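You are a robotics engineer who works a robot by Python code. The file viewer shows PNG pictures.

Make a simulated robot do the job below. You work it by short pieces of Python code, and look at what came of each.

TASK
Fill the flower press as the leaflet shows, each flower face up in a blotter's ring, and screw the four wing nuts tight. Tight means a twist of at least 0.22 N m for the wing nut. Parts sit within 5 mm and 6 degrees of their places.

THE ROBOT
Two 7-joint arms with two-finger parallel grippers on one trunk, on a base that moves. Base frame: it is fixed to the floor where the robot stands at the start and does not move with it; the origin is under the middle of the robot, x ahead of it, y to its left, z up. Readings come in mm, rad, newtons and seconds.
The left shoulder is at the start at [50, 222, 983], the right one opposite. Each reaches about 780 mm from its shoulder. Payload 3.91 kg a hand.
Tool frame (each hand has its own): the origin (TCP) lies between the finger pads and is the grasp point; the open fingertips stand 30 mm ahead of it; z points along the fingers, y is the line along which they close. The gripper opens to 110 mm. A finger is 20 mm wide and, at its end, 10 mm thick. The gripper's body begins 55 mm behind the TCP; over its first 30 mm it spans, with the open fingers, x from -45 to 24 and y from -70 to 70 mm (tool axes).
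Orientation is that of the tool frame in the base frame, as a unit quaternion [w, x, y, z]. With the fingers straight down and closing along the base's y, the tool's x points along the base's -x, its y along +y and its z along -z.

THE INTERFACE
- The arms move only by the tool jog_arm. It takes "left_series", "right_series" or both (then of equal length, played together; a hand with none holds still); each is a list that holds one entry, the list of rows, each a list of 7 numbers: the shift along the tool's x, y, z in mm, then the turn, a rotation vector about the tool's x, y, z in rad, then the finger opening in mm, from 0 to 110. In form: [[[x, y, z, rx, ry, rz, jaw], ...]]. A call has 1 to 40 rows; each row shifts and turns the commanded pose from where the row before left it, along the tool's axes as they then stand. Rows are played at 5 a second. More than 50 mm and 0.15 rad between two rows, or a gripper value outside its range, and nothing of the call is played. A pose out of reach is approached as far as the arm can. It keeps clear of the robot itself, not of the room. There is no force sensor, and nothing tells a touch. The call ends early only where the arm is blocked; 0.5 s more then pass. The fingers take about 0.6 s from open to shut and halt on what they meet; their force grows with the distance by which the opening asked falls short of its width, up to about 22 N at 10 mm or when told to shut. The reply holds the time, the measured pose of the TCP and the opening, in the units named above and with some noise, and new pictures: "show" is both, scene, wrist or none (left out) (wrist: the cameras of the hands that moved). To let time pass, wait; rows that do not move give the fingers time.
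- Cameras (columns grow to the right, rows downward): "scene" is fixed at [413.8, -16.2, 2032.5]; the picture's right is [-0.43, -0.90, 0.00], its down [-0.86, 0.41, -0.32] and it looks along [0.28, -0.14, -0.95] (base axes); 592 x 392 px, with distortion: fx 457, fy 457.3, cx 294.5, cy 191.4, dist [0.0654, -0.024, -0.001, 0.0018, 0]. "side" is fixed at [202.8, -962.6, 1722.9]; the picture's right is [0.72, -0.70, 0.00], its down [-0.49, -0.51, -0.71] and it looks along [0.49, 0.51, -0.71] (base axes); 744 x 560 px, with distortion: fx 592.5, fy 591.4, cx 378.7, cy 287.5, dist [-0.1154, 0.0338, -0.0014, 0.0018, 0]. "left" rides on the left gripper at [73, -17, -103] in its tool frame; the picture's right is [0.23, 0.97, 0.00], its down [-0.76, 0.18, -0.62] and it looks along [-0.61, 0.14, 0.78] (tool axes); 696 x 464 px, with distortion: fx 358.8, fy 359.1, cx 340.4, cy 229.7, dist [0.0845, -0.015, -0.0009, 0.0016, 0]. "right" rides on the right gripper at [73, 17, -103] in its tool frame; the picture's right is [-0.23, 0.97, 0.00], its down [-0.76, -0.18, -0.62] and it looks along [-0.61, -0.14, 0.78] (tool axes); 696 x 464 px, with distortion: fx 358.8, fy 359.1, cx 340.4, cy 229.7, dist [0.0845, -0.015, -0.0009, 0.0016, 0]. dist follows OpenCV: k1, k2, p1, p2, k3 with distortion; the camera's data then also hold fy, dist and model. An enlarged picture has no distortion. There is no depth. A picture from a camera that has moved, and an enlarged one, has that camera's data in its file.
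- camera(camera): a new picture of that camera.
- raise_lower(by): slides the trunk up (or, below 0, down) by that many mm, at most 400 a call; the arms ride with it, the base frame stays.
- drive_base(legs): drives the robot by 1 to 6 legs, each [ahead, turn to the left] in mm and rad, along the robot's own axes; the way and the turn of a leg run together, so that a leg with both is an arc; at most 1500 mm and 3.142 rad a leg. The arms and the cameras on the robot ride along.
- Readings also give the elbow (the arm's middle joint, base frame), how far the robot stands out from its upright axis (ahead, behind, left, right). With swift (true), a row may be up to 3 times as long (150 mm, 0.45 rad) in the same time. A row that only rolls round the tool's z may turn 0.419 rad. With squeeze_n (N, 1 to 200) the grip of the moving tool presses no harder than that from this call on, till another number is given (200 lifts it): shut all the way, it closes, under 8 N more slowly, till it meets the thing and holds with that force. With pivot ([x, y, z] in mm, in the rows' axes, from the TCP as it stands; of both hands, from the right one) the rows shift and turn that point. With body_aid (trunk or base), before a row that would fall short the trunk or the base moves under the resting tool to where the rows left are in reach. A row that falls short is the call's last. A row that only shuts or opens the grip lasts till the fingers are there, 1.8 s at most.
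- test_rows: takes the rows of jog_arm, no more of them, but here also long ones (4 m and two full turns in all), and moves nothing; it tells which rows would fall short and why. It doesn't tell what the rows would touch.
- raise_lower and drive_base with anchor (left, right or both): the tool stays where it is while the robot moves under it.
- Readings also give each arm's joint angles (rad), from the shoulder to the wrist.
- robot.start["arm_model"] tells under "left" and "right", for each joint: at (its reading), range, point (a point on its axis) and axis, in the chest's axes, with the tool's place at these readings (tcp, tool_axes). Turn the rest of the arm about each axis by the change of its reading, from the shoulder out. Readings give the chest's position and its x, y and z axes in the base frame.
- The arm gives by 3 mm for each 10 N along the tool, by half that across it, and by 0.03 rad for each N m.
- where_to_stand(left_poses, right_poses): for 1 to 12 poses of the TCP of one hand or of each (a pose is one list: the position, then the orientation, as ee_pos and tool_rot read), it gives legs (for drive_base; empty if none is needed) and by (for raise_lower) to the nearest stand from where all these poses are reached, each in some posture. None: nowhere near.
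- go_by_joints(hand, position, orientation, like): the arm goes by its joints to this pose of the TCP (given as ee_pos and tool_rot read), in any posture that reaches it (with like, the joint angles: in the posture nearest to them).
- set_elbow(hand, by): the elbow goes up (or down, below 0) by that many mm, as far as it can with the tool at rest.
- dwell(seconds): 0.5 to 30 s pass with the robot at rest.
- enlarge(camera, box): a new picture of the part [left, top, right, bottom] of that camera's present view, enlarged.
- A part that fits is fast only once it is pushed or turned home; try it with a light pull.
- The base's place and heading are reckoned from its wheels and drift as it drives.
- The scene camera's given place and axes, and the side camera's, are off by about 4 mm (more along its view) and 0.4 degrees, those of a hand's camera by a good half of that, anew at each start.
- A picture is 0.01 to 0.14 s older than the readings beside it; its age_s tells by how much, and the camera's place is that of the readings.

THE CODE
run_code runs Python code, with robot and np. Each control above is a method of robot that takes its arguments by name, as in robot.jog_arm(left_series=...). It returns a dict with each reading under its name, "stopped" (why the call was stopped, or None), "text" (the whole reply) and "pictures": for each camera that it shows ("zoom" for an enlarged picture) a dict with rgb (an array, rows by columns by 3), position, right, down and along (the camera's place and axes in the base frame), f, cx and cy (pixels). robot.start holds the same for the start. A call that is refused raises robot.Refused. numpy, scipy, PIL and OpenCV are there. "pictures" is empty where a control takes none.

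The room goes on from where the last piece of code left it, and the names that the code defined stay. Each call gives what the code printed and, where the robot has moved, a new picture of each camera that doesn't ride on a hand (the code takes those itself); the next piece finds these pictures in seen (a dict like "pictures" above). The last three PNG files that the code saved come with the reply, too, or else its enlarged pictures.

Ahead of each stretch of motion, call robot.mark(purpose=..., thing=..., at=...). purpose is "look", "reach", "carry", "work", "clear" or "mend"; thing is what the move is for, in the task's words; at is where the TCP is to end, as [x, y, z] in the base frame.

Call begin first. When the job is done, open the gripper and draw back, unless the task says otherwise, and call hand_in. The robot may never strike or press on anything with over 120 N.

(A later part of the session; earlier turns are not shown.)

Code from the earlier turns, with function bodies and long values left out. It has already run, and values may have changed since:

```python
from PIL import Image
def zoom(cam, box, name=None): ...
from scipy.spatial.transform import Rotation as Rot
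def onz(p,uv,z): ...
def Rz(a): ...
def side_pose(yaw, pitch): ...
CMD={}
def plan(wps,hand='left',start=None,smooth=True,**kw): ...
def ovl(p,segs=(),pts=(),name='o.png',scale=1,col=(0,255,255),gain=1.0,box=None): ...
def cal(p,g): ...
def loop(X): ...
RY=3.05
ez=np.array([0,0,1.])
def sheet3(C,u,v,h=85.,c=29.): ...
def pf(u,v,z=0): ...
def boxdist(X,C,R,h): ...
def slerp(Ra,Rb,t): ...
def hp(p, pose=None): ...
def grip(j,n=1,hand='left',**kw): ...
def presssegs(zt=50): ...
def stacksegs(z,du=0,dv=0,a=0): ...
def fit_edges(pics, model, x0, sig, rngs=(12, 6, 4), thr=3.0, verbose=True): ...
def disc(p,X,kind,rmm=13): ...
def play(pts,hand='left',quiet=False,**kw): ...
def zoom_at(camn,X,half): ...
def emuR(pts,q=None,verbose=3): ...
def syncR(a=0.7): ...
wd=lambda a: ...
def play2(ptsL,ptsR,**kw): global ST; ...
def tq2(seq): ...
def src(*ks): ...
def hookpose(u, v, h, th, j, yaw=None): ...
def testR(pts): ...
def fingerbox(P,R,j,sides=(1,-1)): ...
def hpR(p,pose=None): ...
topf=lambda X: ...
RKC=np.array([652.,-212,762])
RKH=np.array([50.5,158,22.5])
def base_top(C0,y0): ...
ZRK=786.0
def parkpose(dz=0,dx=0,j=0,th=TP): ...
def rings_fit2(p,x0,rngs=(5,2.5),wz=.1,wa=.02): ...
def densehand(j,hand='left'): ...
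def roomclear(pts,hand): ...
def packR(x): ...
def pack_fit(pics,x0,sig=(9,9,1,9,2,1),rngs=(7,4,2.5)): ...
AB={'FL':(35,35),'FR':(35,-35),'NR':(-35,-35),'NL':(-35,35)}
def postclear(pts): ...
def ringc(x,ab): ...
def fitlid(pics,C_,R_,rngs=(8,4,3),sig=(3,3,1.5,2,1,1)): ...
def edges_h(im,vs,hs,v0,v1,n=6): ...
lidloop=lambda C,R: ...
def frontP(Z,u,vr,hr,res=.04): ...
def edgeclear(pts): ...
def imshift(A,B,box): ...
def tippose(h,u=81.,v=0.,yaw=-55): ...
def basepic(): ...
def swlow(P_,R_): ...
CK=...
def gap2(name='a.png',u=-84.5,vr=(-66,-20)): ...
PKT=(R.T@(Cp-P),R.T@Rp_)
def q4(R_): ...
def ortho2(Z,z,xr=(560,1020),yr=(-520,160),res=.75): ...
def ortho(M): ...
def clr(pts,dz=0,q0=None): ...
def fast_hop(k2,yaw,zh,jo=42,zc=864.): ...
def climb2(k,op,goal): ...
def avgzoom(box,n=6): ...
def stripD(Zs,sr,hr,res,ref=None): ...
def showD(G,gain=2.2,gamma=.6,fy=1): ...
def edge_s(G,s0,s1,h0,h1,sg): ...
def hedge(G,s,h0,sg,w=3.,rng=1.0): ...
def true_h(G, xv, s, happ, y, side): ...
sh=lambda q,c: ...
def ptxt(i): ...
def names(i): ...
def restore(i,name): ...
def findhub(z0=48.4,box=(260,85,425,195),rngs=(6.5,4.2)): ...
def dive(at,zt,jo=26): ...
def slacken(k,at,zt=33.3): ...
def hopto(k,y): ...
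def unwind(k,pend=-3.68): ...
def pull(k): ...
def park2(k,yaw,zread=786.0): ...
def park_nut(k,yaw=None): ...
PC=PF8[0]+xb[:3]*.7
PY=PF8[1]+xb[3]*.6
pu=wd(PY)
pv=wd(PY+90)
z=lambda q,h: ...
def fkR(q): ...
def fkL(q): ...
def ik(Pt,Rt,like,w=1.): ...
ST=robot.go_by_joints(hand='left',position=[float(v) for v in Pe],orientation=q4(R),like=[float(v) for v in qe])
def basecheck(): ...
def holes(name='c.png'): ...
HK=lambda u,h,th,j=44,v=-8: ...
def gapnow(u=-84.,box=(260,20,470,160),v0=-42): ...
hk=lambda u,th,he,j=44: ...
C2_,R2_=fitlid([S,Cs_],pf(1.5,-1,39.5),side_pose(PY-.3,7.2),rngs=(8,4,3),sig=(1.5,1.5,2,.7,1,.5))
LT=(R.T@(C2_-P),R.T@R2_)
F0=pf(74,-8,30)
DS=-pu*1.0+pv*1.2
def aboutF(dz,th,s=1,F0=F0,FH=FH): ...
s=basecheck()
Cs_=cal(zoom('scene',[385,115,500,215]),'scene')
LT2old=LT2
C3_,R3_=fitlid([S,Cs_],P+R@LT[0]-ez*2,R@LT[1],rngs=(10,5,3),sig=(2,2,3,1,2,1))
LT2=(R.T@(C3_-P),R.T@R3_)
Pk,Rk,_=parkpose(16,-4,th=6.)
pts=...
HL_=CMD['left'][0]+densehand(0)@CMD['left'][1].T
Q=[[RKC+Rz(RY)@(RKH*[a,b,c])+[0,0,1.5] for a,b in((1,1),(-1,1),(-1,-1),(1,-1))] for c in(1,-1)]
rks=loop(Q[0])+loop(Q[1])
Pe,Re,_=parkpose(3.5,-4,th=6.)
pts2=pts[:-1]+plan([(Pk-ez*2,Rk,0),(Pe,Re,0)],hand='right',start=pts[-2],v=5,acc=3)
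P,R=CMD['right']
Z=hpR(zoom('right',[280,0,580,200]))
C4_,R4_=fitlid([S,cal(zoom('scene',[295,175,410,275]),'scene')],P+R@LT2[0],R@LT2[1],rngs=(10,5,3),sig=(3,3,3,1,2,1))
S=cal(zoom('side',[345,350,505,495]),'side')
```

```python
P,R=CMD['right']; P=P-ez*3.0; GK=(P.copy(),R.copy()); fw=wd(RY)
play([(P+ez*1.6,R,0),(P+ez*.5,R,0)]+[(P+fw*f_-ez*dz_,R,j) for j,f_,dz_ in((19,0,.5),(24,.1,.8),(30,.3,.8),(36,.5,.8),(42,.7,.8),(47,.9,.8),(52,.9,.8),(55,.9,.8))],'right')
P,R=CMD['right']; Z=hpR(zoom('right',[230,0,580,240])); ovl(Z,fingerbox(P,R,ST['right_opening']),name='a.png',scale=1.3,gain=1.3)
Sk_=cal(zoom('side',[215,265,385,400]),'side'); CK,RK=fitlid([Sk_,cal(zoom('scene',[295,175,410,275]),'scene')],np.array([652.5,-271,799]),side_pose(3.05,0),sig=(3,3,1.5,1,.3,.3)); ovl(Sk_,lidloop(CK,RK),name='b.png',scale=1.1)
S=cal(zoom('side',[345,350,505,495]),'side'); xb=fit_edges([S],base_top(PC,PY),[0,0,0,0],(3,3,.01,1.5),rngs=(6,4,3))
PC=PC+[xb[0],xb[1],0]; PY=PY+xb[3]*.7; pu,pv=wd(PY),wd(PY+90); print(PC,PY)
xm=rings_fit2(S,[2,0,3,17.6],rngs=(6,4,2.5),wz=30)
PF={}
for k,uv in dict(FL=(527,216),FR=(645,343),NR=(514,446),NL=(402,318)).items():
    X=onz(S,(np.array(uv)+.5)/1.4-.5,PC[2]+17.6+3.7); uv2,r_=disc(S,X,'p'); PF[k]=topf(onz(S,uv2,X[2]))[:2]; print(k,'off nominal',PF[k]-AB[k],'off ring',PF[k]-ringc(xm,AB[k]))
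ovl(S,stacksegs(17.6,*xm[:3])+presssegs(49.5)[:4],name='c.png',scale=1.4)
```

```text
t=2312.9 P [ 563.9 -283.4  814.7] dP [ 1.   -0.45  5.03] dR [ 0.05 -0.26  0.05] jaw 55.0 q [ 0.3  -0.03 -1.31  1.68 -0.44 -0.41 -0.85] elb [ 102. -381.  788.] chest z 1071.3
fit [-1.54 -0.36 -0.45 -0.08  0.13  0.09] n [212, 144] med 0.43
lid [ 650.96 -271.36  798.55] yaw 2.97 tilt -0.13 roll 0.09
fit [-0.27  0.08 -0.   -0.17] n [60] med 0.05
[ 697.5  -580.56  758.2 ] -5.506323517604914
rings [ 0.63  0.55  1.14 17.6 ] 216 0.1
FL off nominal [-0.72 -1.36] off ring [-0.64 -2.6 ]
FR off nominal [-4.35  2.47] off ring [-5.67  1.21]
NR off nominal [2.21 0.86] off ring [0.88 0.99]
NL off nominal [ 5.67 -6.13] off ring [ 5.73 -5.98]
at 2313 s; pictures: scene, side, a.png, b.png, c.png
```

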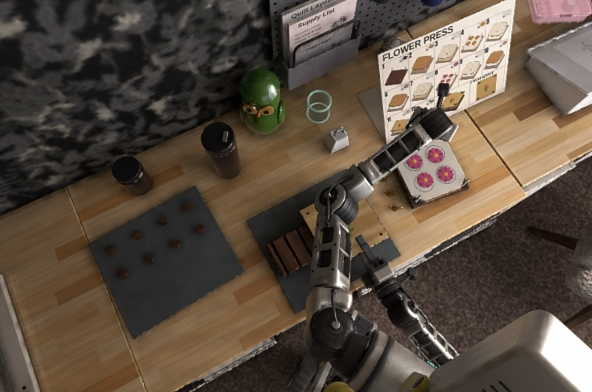

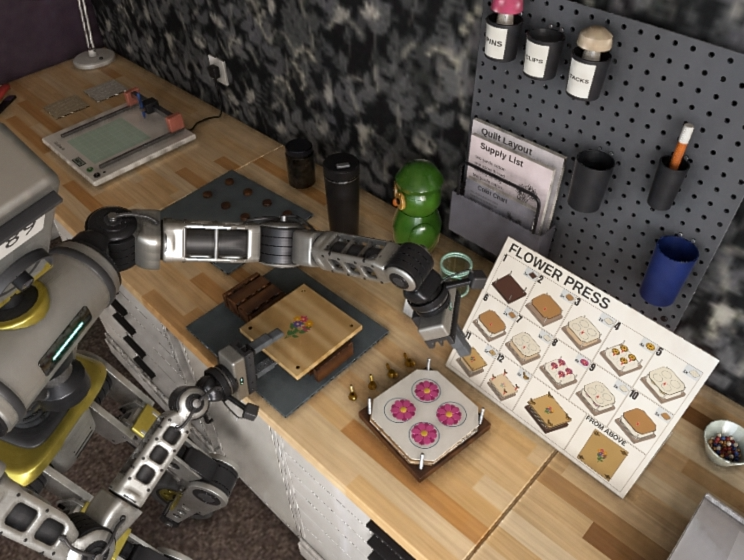

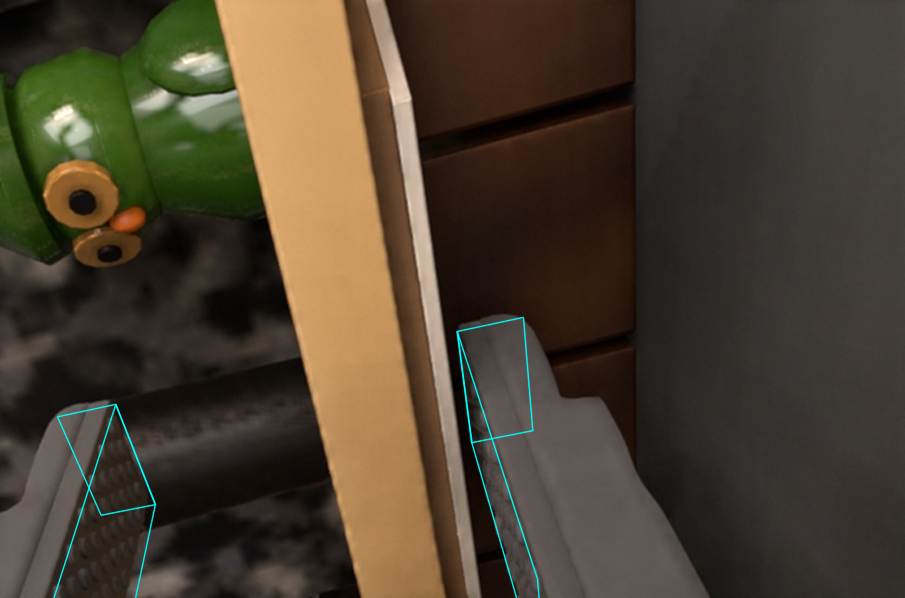

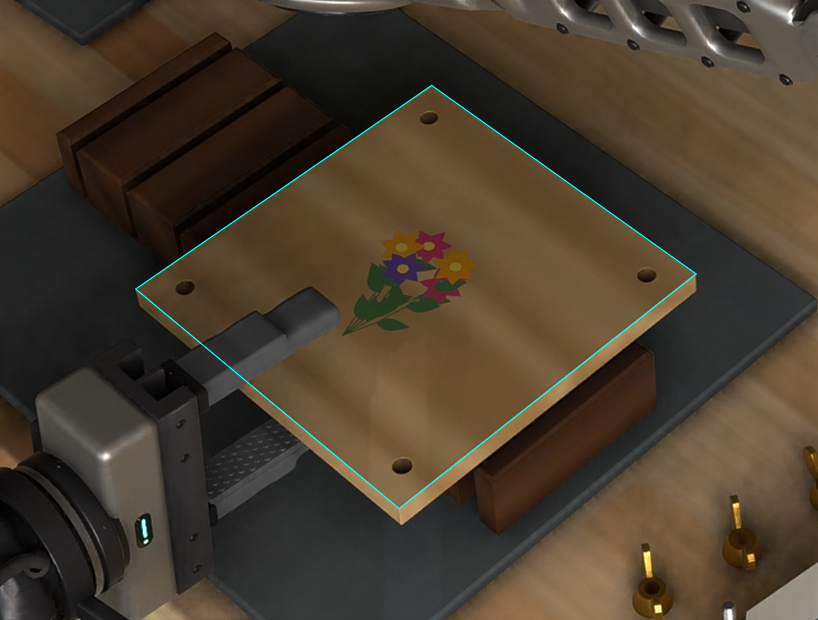

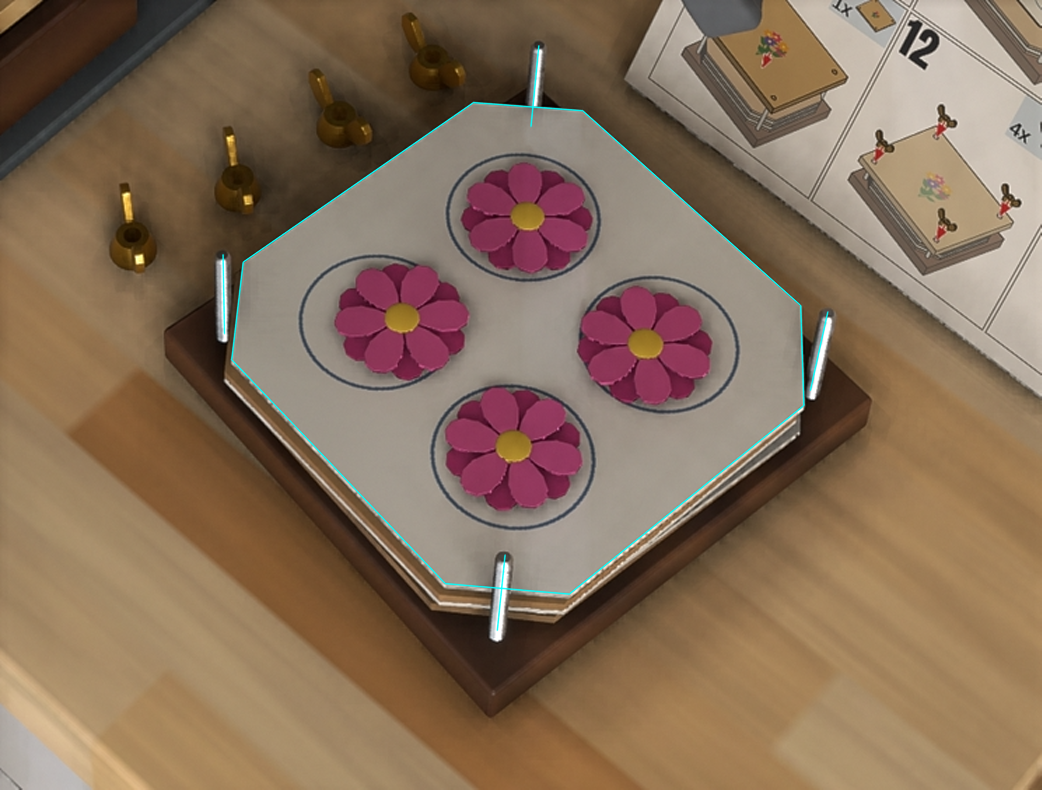

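```python
syncR(.8)
LKY=float(np.degrees(np.arctan2(RK[1,2],RK[0,2]))); ku,kv=wd(LKY),wd(LKY+90); SWC=CK-ez*3
YM=PY+1.8
P,R=CMD['right']; Pa,Ra,_=hookpose(-103,-10,19,15,44,yaw=YM)
ptsR=plan([(P-ku*52,R,55),(np.array([503,-400,826.]),slerp(R,Ra,.4),50),(Pa-pu*26+pv*25+ez*8,slerp(R,Ra,.9),46),(Pa,Ra,44)],hand='right',v=38,acc=10)
ptsL=plan([tippose(22.5,76,0)],v=20,acc=6)
print(len(ptsL),len(ptsR),testR(ptsR),tq2(ptsL+plan([tippose(13,76,0)],start=ptsL[-1])))
print(roomclear(ptsR,'right')); print(edgeclear(ptsR))
print(postclear(ptsL+[tippose(13,76,0)]))
NP=np.array([[641,-435,750],[688,-443,750],[735,-450,750],[782,-455,750.]])
print([round(float(np.linalg.norm((p[0]+densehand(p[2],'right')@p[1].T)[:,None]-NP[None],axis=2).min())) for p in ptsR])
ims=[]
for X in(pf(-80,-62,10),pf(70,-75,10),pf(-75,70,10)):
    Zp=zoom_at('side',X,11); ovl(Zp,stacksegs(17.6,*xm[:3])+stacksegs(15.6,-3,0,2.3),name='t.png',scale=.66,gain=1.2); ims.append(np.array(Image.open('t.png')))
Image.fromarray(np.hstack(ims)).save('a.png')
Lz=hp(zoom('left',(150,30,660,370))); ovl(Lz,stacksegs(17.6,*xm[:3])+presssegs(49.5),name='b.png',scale=1.4)
```

```text
syncR [ 0.28 -0.36  3.98] [ 0.08 -0.21  0.05]
8 13 every row is in reach every row is in reach
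[(9, 4, 177), (25, 4, 192), (26, 26, 201), (33, 32, 172), (38, 36, 142), (41, 43, 116), (46, 67, 94), (44, 97, 77), (41, 128, 62), (37, 147, 45), (34, 154, 30), (15, 157, 18), (13, 158, 13)]
[8.8, 14.6, 26.3, 32.8, 38.0, 41.3, 45.9, 43.9, 41.0, 32.4, 22.5, 14.9, 12.8]
23.7
[157, 165, 174, 153, 135, 123, 118, 113, 115, 124, 136, 142, 145]
at 2313 s; pictures: scene, side, t.png, a.png, b.png
```

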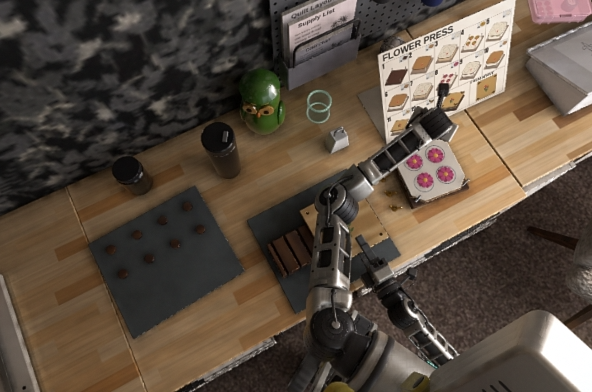

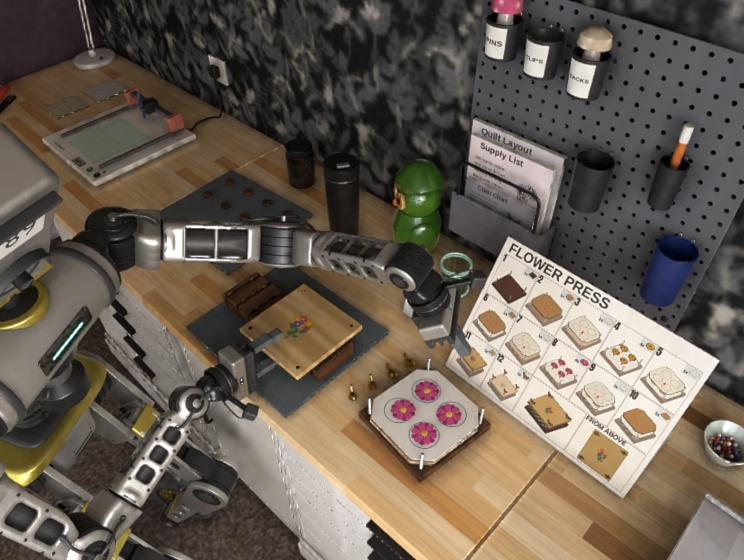

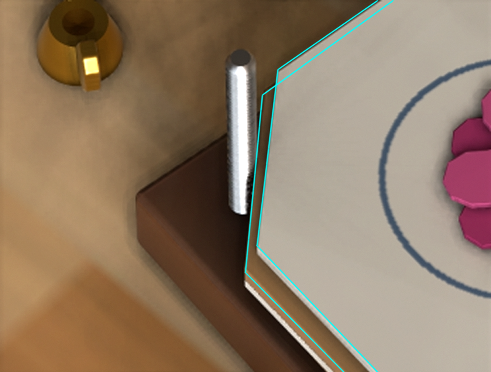

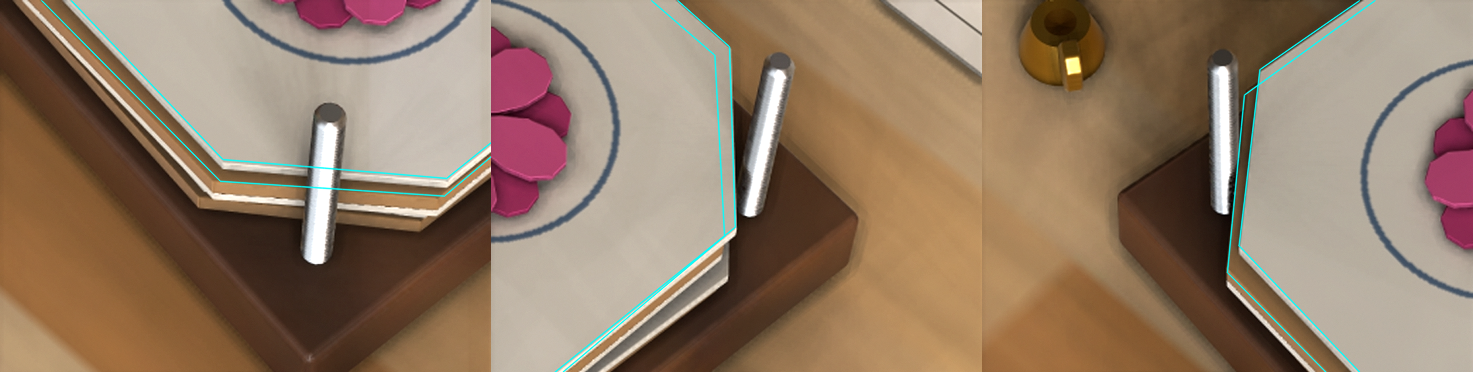

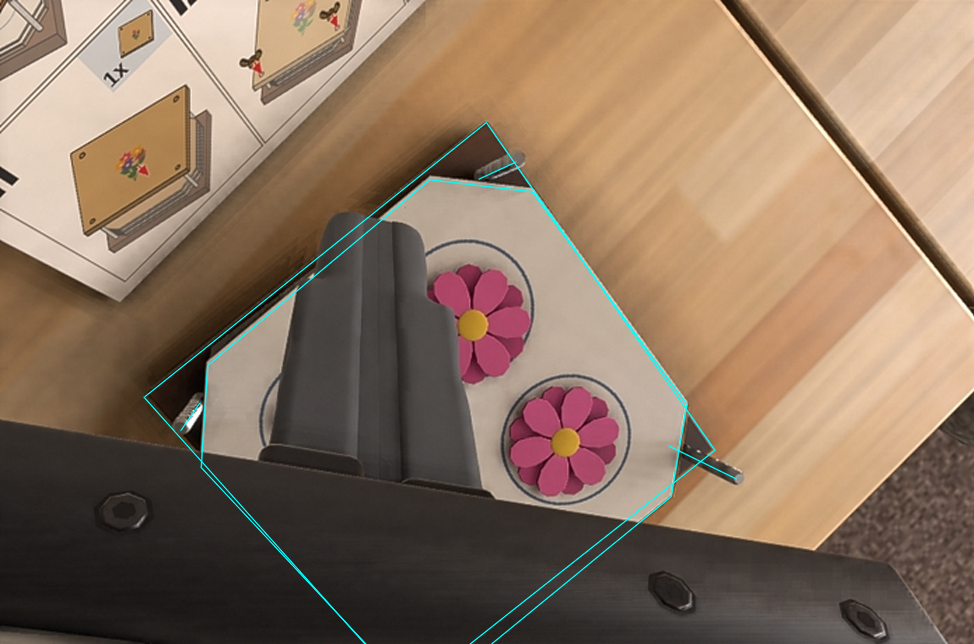

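```python
robot.mark(purpose='mend',thing='blotter',at=[float(v) for v in hookpose(-60,-10,27,11.5,8,yaw=YM)[0]])
Sk0=zoom('side',[215,265,385,400])['rgb']
ptsL2=[(*CMD['left'],0)]*4+ptsL
play2(ptsL2,ptsR)
Sk1=zoom('side',[215,265,385,400])['rgb']; print('lid shift px',imshift(Sk0,Sk1,(330,200,620,400)))
ex=stacksegs(17.6,*xm[:3])+stacksegs(15.6,-3,0,2.3)+presssegs(49.5)
P,R=CMD['right']; Z=hpR(zoom('right',(230,20,520,210))); ovl(Z,fingerbox(P,R,44)+ex,name='a.png',scale=1.4,gain=1.3)
S=cal(zoom('side',[345,345,505,490]),'side'); ovl(S,fingerbox(P,R,44)+fingerbox(*CMD['left'],0),name='b.png',scale=1.2)
im,vs,hs=frontP(Z,-84.5,(-66,10),(-4,30))
for v0 in(-50,-35): print(v0,edges_h(im,vs,hs,v0,v0+6,12))
Image.fromarray(np.clip(255*(im/255.)**.5,0,255).astype(np.uint8)[:,::-1]).save('c.png')
```

```text
left 2316.1 [ 769.9 -582.4  812.8] [0.39 0.26 1.12] [0.17 0.03 0.19] 0.1 [1.086, 0.501, -0.908, 1.037, 0.771, -1.21, -2.679]
right 2316.1 [ 571.7 -579.   808.7] [0.92 0.12 2.49] [-0.34 -0.33 -0.12] 44.5 [0.995, 0.271, -1.443, 1.311, 0.23, -0.12, -0.745]
lid shift px (np.int64(0), np.int64(0), 0.99)
-50 [(26.24, 18.1), (25.8, 10.0), (24.84, 6.8), (23.84, 7.8), (23.52, 9.2), (16.52, 11.3), (11.6, 18.2), (9.36, 33.5), (6.6, 19.0), (4.52, 17.4), (4.08, 11.7), (0.12, 19.0)]
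-35 [(27.68, 8.7), (26.84, 3.7), (25.96, 5.4), (23.96, 3.4), (16.52, 9.9), (15.52, 5.4), (11.52, 17.1), (9.28, 31.0), (6.76, 19.0), (4.68, 17.5), (4.2, 14.2), (0.2, 18.7)]
at 2316 s; pictures: scene, side, a.png, b.png, c.png
```

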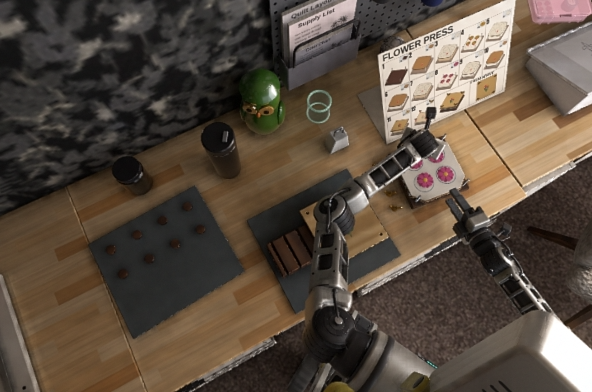

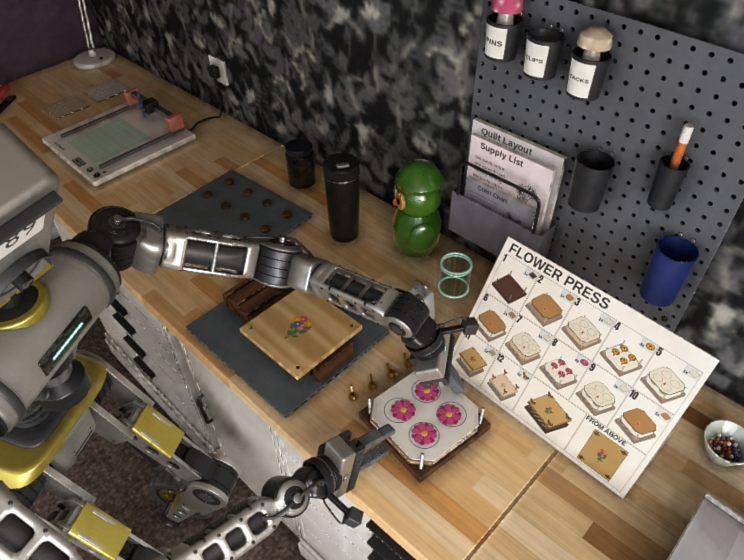

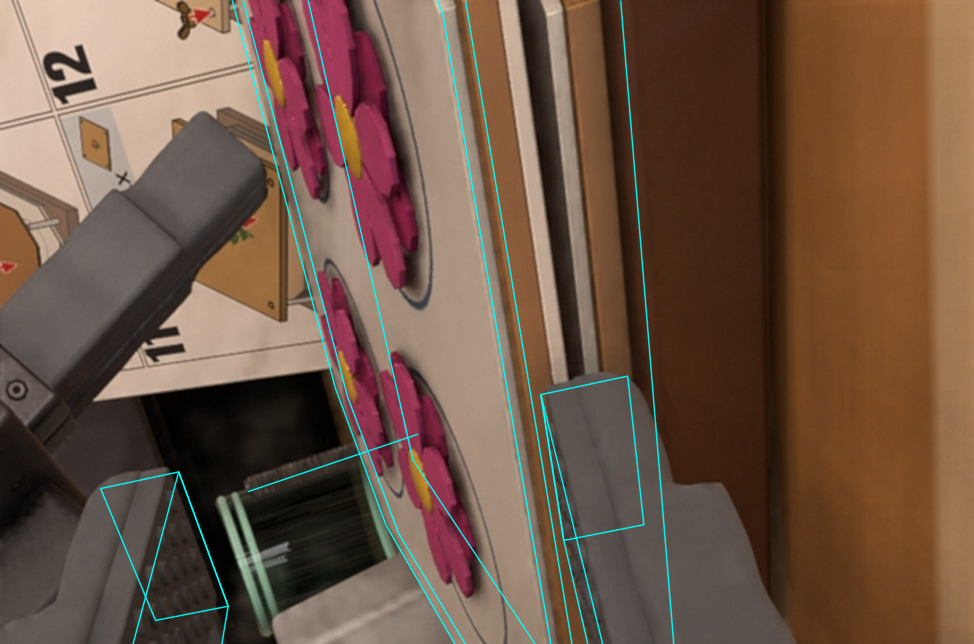

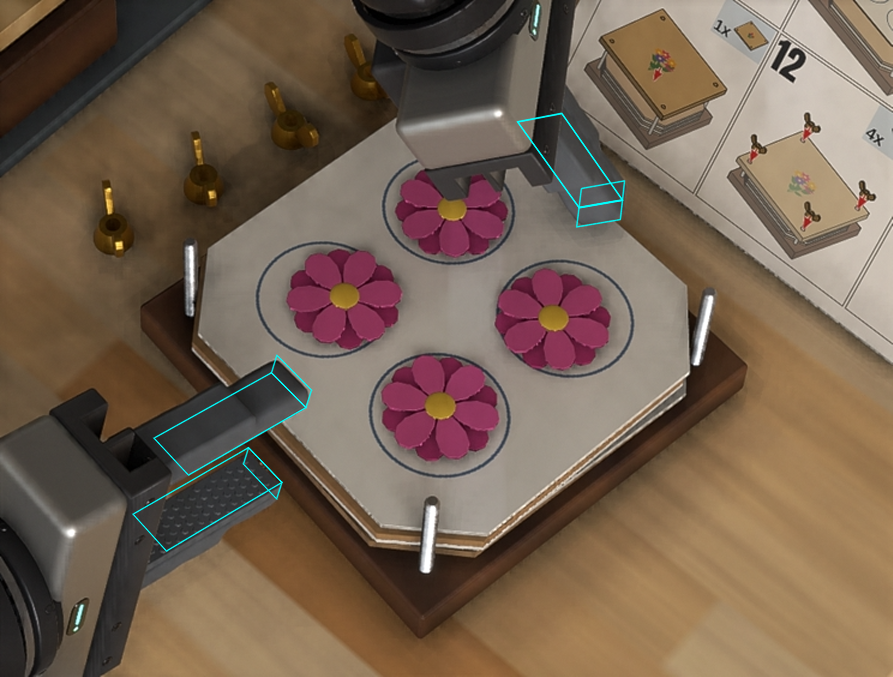

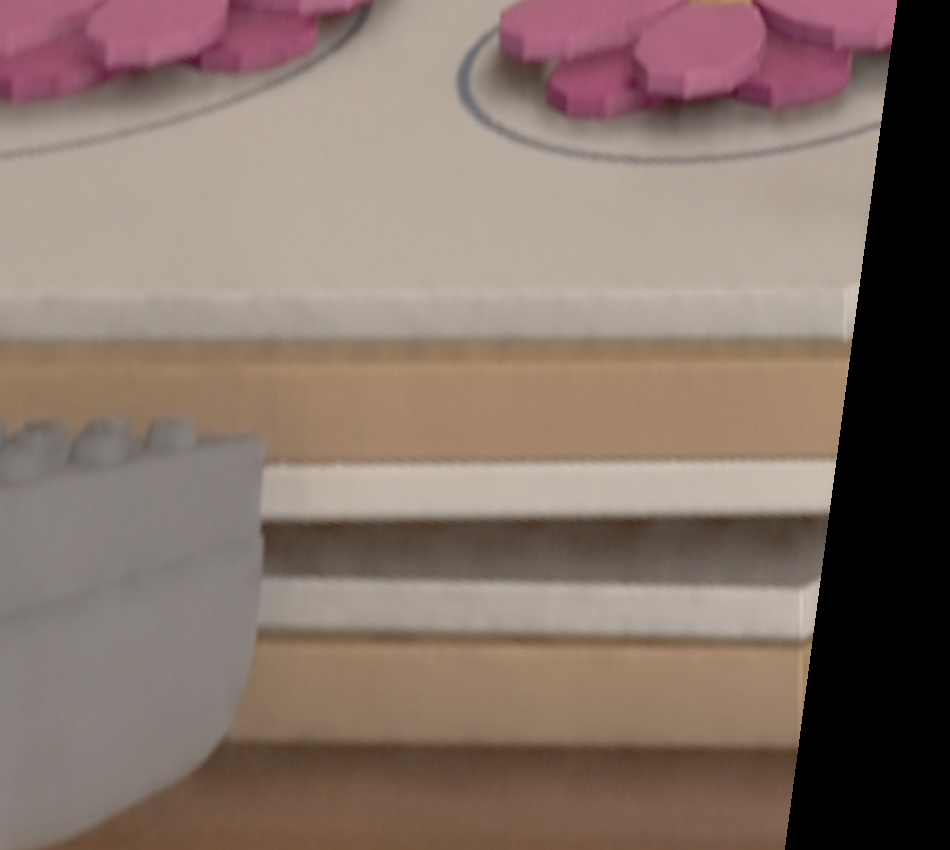

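```python
BP0=basepic()
TP=lambda h:tippose(h,76,0)
play([TP(h) for h in(20.8,19.3,18.2,17.3,16.6,16.0,15.5,15.1)])
Z=gap2(); basecheck(); S=cal(zoom('side',[345,345,505,490]),'side'); Image.fromarray(S['rgb']).save('b.png')
```

```text
t=2318.0 P [ 771.1 -582.9  805.1] dP [ 1.59 -0.24  0.82] dR [ 0.12 -0.07  0.21] jaw 0.1 q [ 1.08  0.5  -0.91  1.02  0.77 -1.19 -2.68] elb [ 646. -225.  955.] chest z 1071.2
-50 [(34.44, 26.5), (33.6, 26.2), (29.12, 11.6), (24.88, 15.9), (22.56, 50.9), (17.8, 11.1), (6.8, 11.0), (4.76, 16.5), (4.32, 11.0), (0.32, 17.6)]
-35 [(34.96, 11.2), (29.04, 9.7), (24.76, 14.9), (22.48, 37.3), (18.8, 14.1), (17.84, 9.8), (6.92, 11.5), (4.92, 15.9), (4.4, 10.8), (0.4, 17.1)]
base shift px (np.int64(0), np.int64(0), 0.98)
at 2318 s; pictures: scene, side, a.png, b.png
```

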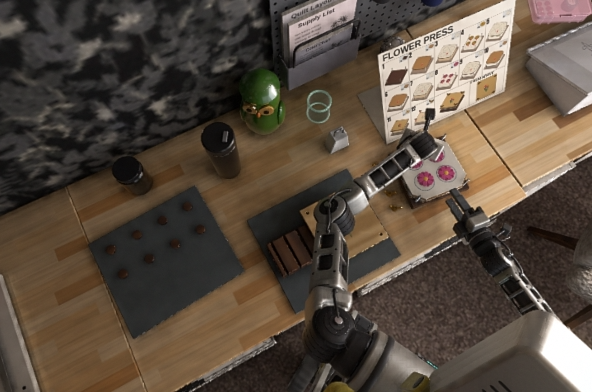

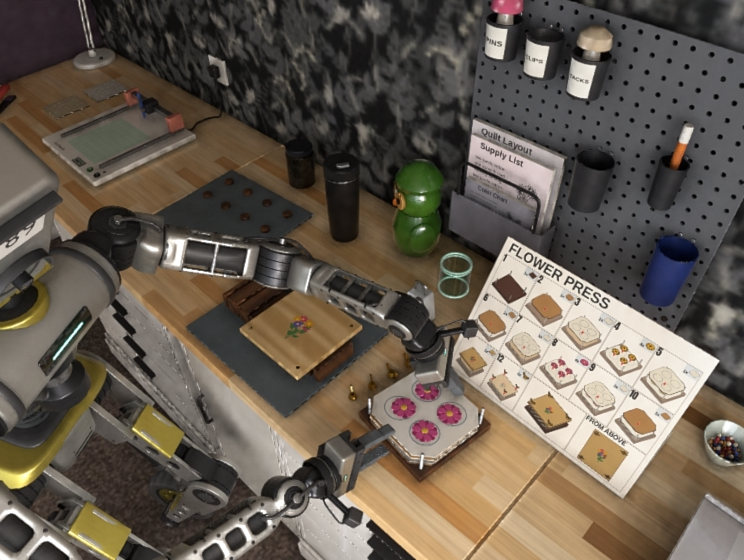

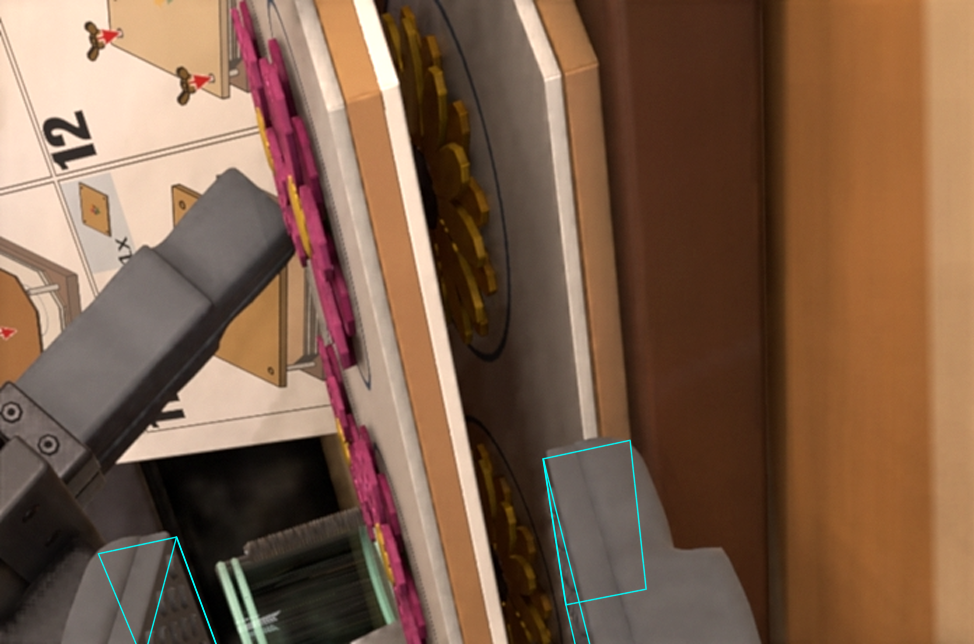

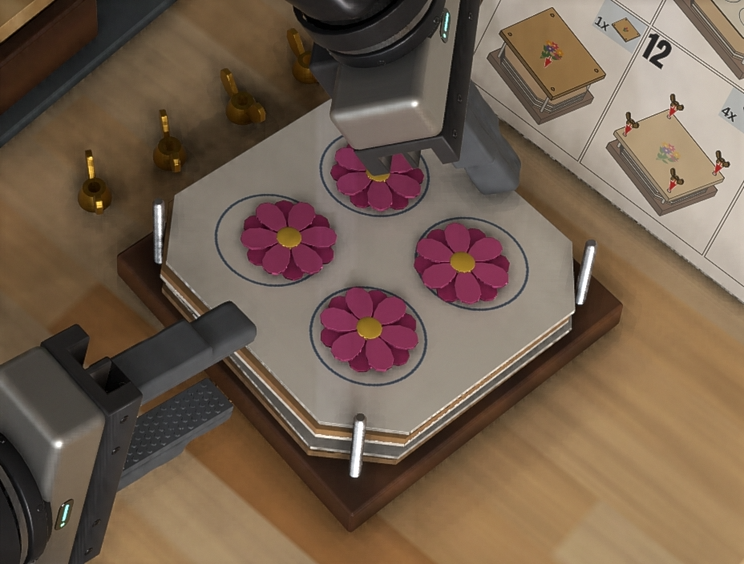

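```python
HM=lambda u,h,th,j=44,v=-10:hookpose(u,v,h,th,j,yaw=YM)
ptsL=[TP(h) for h in(14.9,14.7,14.5,14.4)]
ptsR=[HM(-101.5,19.1,15.4),HM(-98.5,19.2,16),HM(-95,19.4,16.6),HM(-92,19.6,17)]
print(edgeclear(ptsR)); play2(ptsL,ptsR)
Z=gap2(); basecheck(); S=cal(zoom('side',[345,345,505,490]),'side'); Image.fromarray(S['rgb']).save('b.png')
```

```text
[13.6, 14.7, 15.9, 16.7]
left 2319.2 [ 770.1 -582.1  806. ] [0.59 0.56 2.42] [ 0.12 -0.07  0.21] 0.1 [1.073, 0.499, -0.911, 1.031, 0.764, -1.19, -2.676]
right 2319.2 [ 584.  -580.2  808.3] [1.25 0.05 0.69] [-0.01 -0.07 -0.23] 44.5 [1.068, 0.232, -1.518, 1.26, 0.291, -0.131, -0.716]
-50 [(37.32, 26.6), (36.64, 24.2), (31.24, 13.6), (26.92, 16.7), (24.6, 55.2), (20.28, 12.1), (8.0, 11.5), (5.96, 17.0), (5.4, 11.0), (1.4, 20.0)]
-35 [(40.32, 10.5), (31.08, 11.5), (26.72, 15.9), (24.4, 40.9), (21.4, 14.2), (20.4, 9.0), (8.08, 12.6), (6.04, 16.5), (5.44, 12.4), (1.44, 19.1)]
base shift px (np.int64(0), np.int64(0), 0.97)
at 2319 s; pictures: scene, side, a.png, b.png
```

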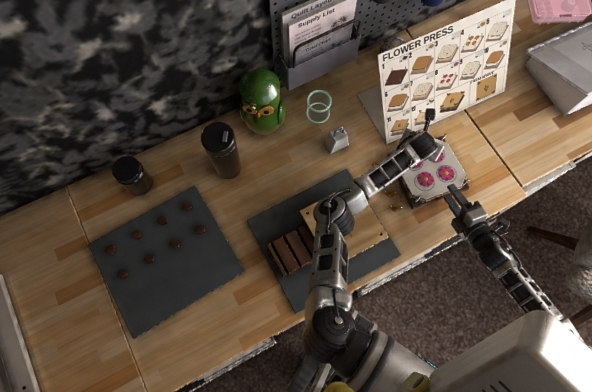

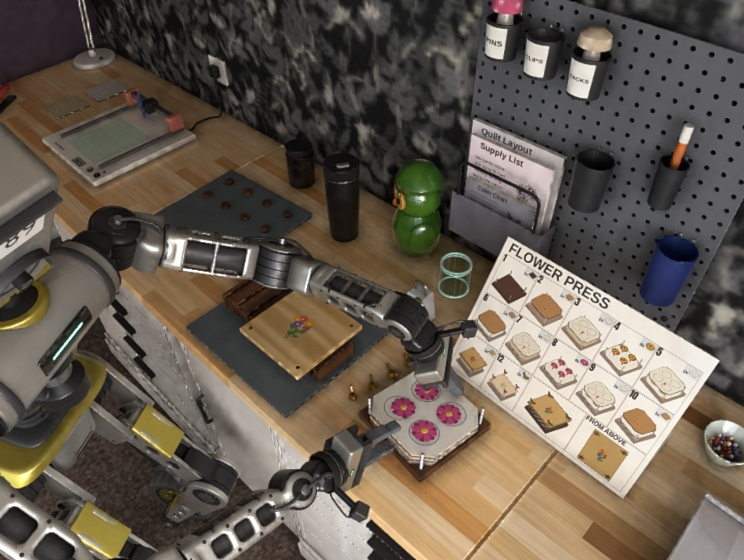

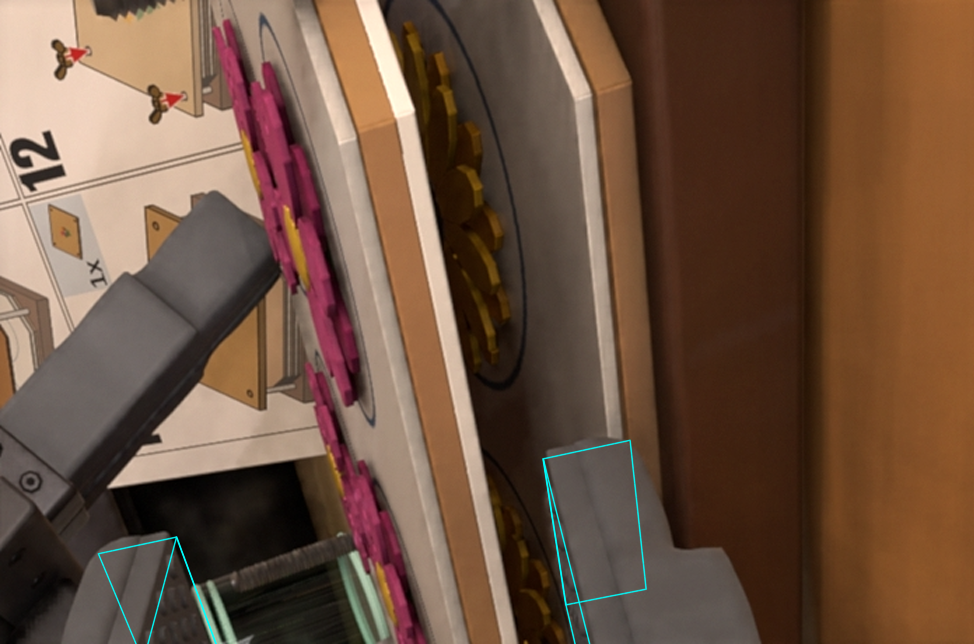

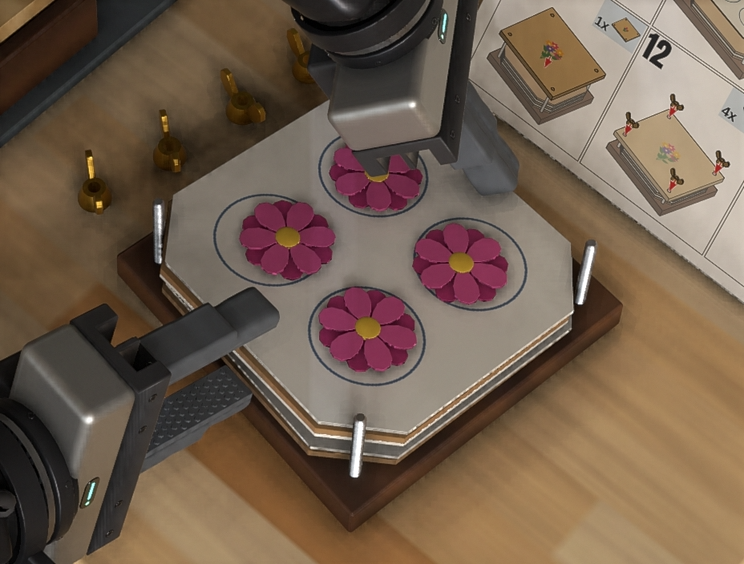

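```python
P,R=CMD['right']; CMD['right']=(P-ez*1.2,R)
play([HM(-90,19.2,17.2),HM(-87,19.2,17.4),HM(-84,19.1,17.5),HM(-81,19.1,17.5)],'right',quiet=True); s=basecheck()
Z=gap2('c.png')
if abs(s[0])+abs(s[1])<3:
    pts=plan([HM(-77.5,21.2,17),HM(-71,25.9,15,v=-10.5),HM(-59.5,28.2,12,v=-11)],hand='right',v=4,acc=3,w=0.03); print(edgeclear(pts))
    play(pts,'right'); basecheck()
Z=gap2(); S=cal(zoom('side',[345,345,505,490]),'side'); ovl(S,presssegs(49.5)[:4],name='b.png',scale=1.2)
```

```text
base shift px (np.int64(0), np.int64(0), 0.97)
-50 [(37.36, 31.5), (36.8, 20.8), (30.88, 14.1), (30.52, 11.8), (26.56, 17.6), (24.28, 44.3), (7.8, 12.6), (5.8, 18.1), (5.16, 11.2), (1.2, 20.2)]
-35 [(41.36, 17.7), (40.84, 17.0), (30.68, 12.4), (26.32, 16.6), (24.04, 38.5), (21.8, 11.0), (7.88, 12.8), (5.88, 17.9), (5.2, 13.8), (1.2, 19.4)]
[18.0, 19.2, 19.8, 18.9, 18.0, 17.1]
t=2322.0 P [ 611.2 -583.2  815.8] dP [-1.3   1.    1.64] dR [-0.16 -0.28  0.03] jaw 44.9 q [ 1.02  0.12 -1.43  1.09  0.23 -0.02 -0.75] elb [ 149. -542.  920.] chest z 1071.3
base shift px (np.int64(0), np.int64(0), 0.97)
-50 [(43.52, 21.9), (42.32, 41.5), (35.84, 21.6), (33.76, 40.9), (29.76, 13.7), (17.08, 12.2), (16.72, 12.6), (7.28, 11.3), (5.28, 19.6), (0.56, 22.8)]
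-35 [(47.48, 22.8), (44.08, 11.7), (43.4, 11.0), (42.64, 28.4), (35.72, 20.7), (33.64, 27.2), (7.4, 15.1), (5.44, 18.9), (4.6, 15.2), (0.64, 20.9)]
at 2322 s; pictures: scene, side, c.png, a.png, b.png
```

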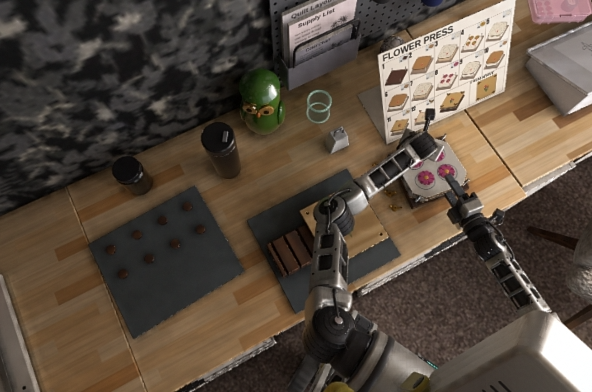

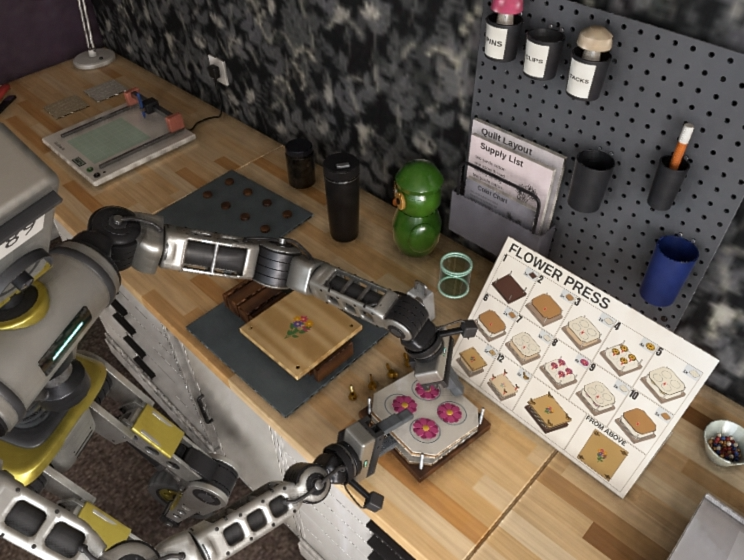

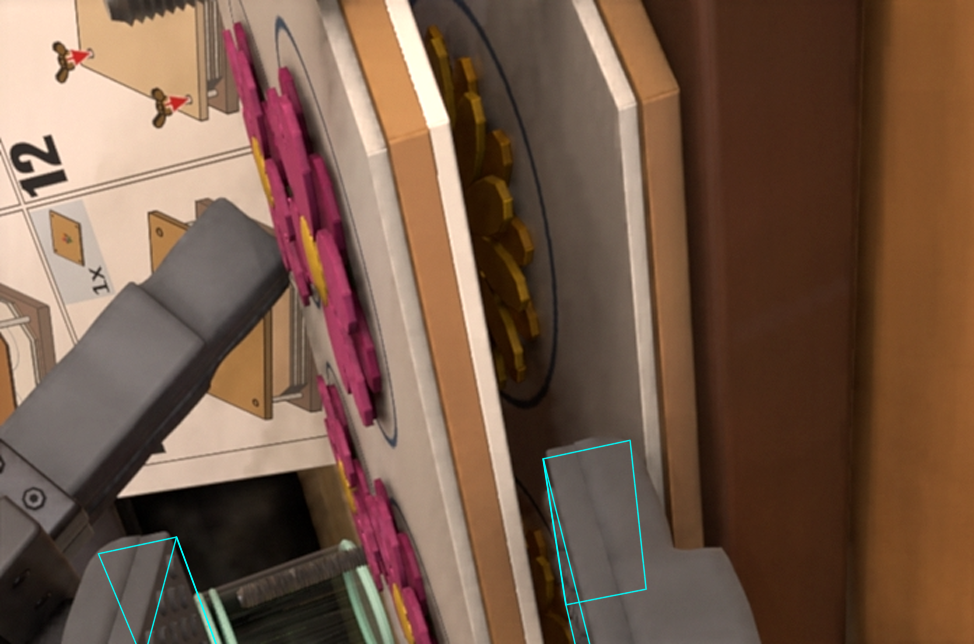

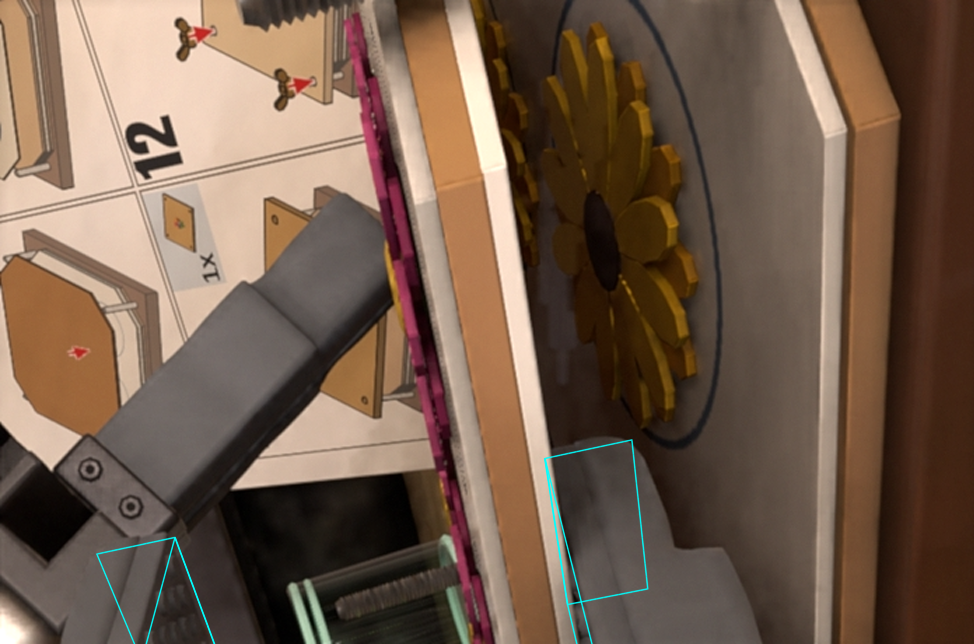

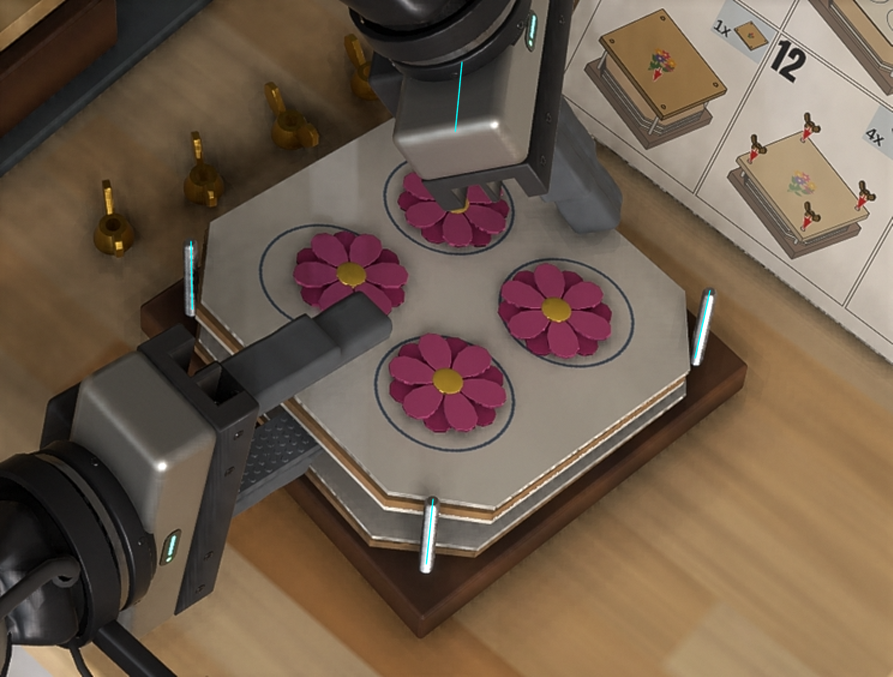

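```python
P,R=CMD['left']; ptsL=plan([(P+ez*30,R,10),(np.array([757.,-541,915]),R,58)],v=25,acc=6)
P,R=CMD['right']; HP=lambda h,j,th=11.5:HM(-59.3,h,th,j,v=-11)
ptsR=[(P,R,44),(P,R,44),HP(29.8,38,11.9),HP(31.4,31,11.8),HP(33,24,11.7),HP(34.4,18,11.6),HP(35.2,13),HP(35.4,10),(*HP(35.4,8)[:2],0)]
print(len(ptsL),tq2(ptsL),testR(ptsR),edgeclear([(p[0],p[1],max(p[2],7)) for p in ptsR]))
r=play2(ptsL,ptsR,squeeze_n=10); r=grip(0,1,'right'); basecheck()
Z=gap2(); S=cal(zoom('side',[345,335,505,490]),'side'); Cc=cal(zoom('scene',[385,120,495,215]),'scene')
xp=pack_fit([S,Cc],[2,0,31,1.5,11.5,0],sig=(9,9,2,9,2,1),rngs=(6,4,2.5)); Cp,Rp_=pf(*xp[:3]),packR(xp)
ovl(S,loop(sheet3(Cp,Rp_[:,0],Rp_[:,1]))+presssegs(49.5)[:4],name='b.png',scale=1.3)
P,R=CMD['right']; print('pack top centre in tool',R.T@(Cp-P),'old',PKT[0])
```

```text
9 every row is in reach every row is in reach [17.1, 17.1, 15.6, 13.6, 11.6, 9.9, 8.1, 6.9, 5.9]
left 2324.5 [ 757.6 -539.3  916.3] [0.6 1.7 1.3] [-0.28  0.07 -0.1 ] 57.7 [1.155, 0.668, -0.84, 1.379, 0.86, -1.485, -2.604]
right 2324.5 [ 609.9 -583.4  803.5] [ 1.02  0.57 -0.  ] [-0.1  -0.07 -0.14] 7.3 [0.986, 0.12, -1.407, 1.072, 0.211, 0.003, -0.766]
t=2324.8 P [ 609.9 -583.5  803.6] dP [1.02 0.47 0.1 ] dR [-0.22 -0.18 -0.13] jaw 7.3 q [ 0.99  0.12 -1.41  1.07  0.21  0.01 -0.77] elb [ 143. -535.  910.] chest z 1071.2
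base shift px (np.int64(0), np.int64(0), 0.98)
-50 [(46.84, 13.7), (43.04, 21.9), (41.12, 16.5), (38.84, 9.0), (15.04, 10.8), (14.72, 11.5), (7.52, 11.5), (5.56, 18.4), (5.0, 13.1), (1.0, 21.4)]
-35 [(48.6, 22.7), (46.84, 12.4), (43.04, 20.3), (41.08, 17.7), (29.0, 13.5), (28.48, 14.5), (27.56, 11.7), (5.64, 18.2), (5.04, 14.0), (1.08, 20.6)]
pack [ 0.25 -0.54 29.9   0.73 11.36 -0.16] [164, 133] 0.18
pack top centre in tool [-8.59 -2.54 89.74] old [-11.1   -2.44  90.91]
at 2326 s; pictures: scene, side, a.png, b.png
```

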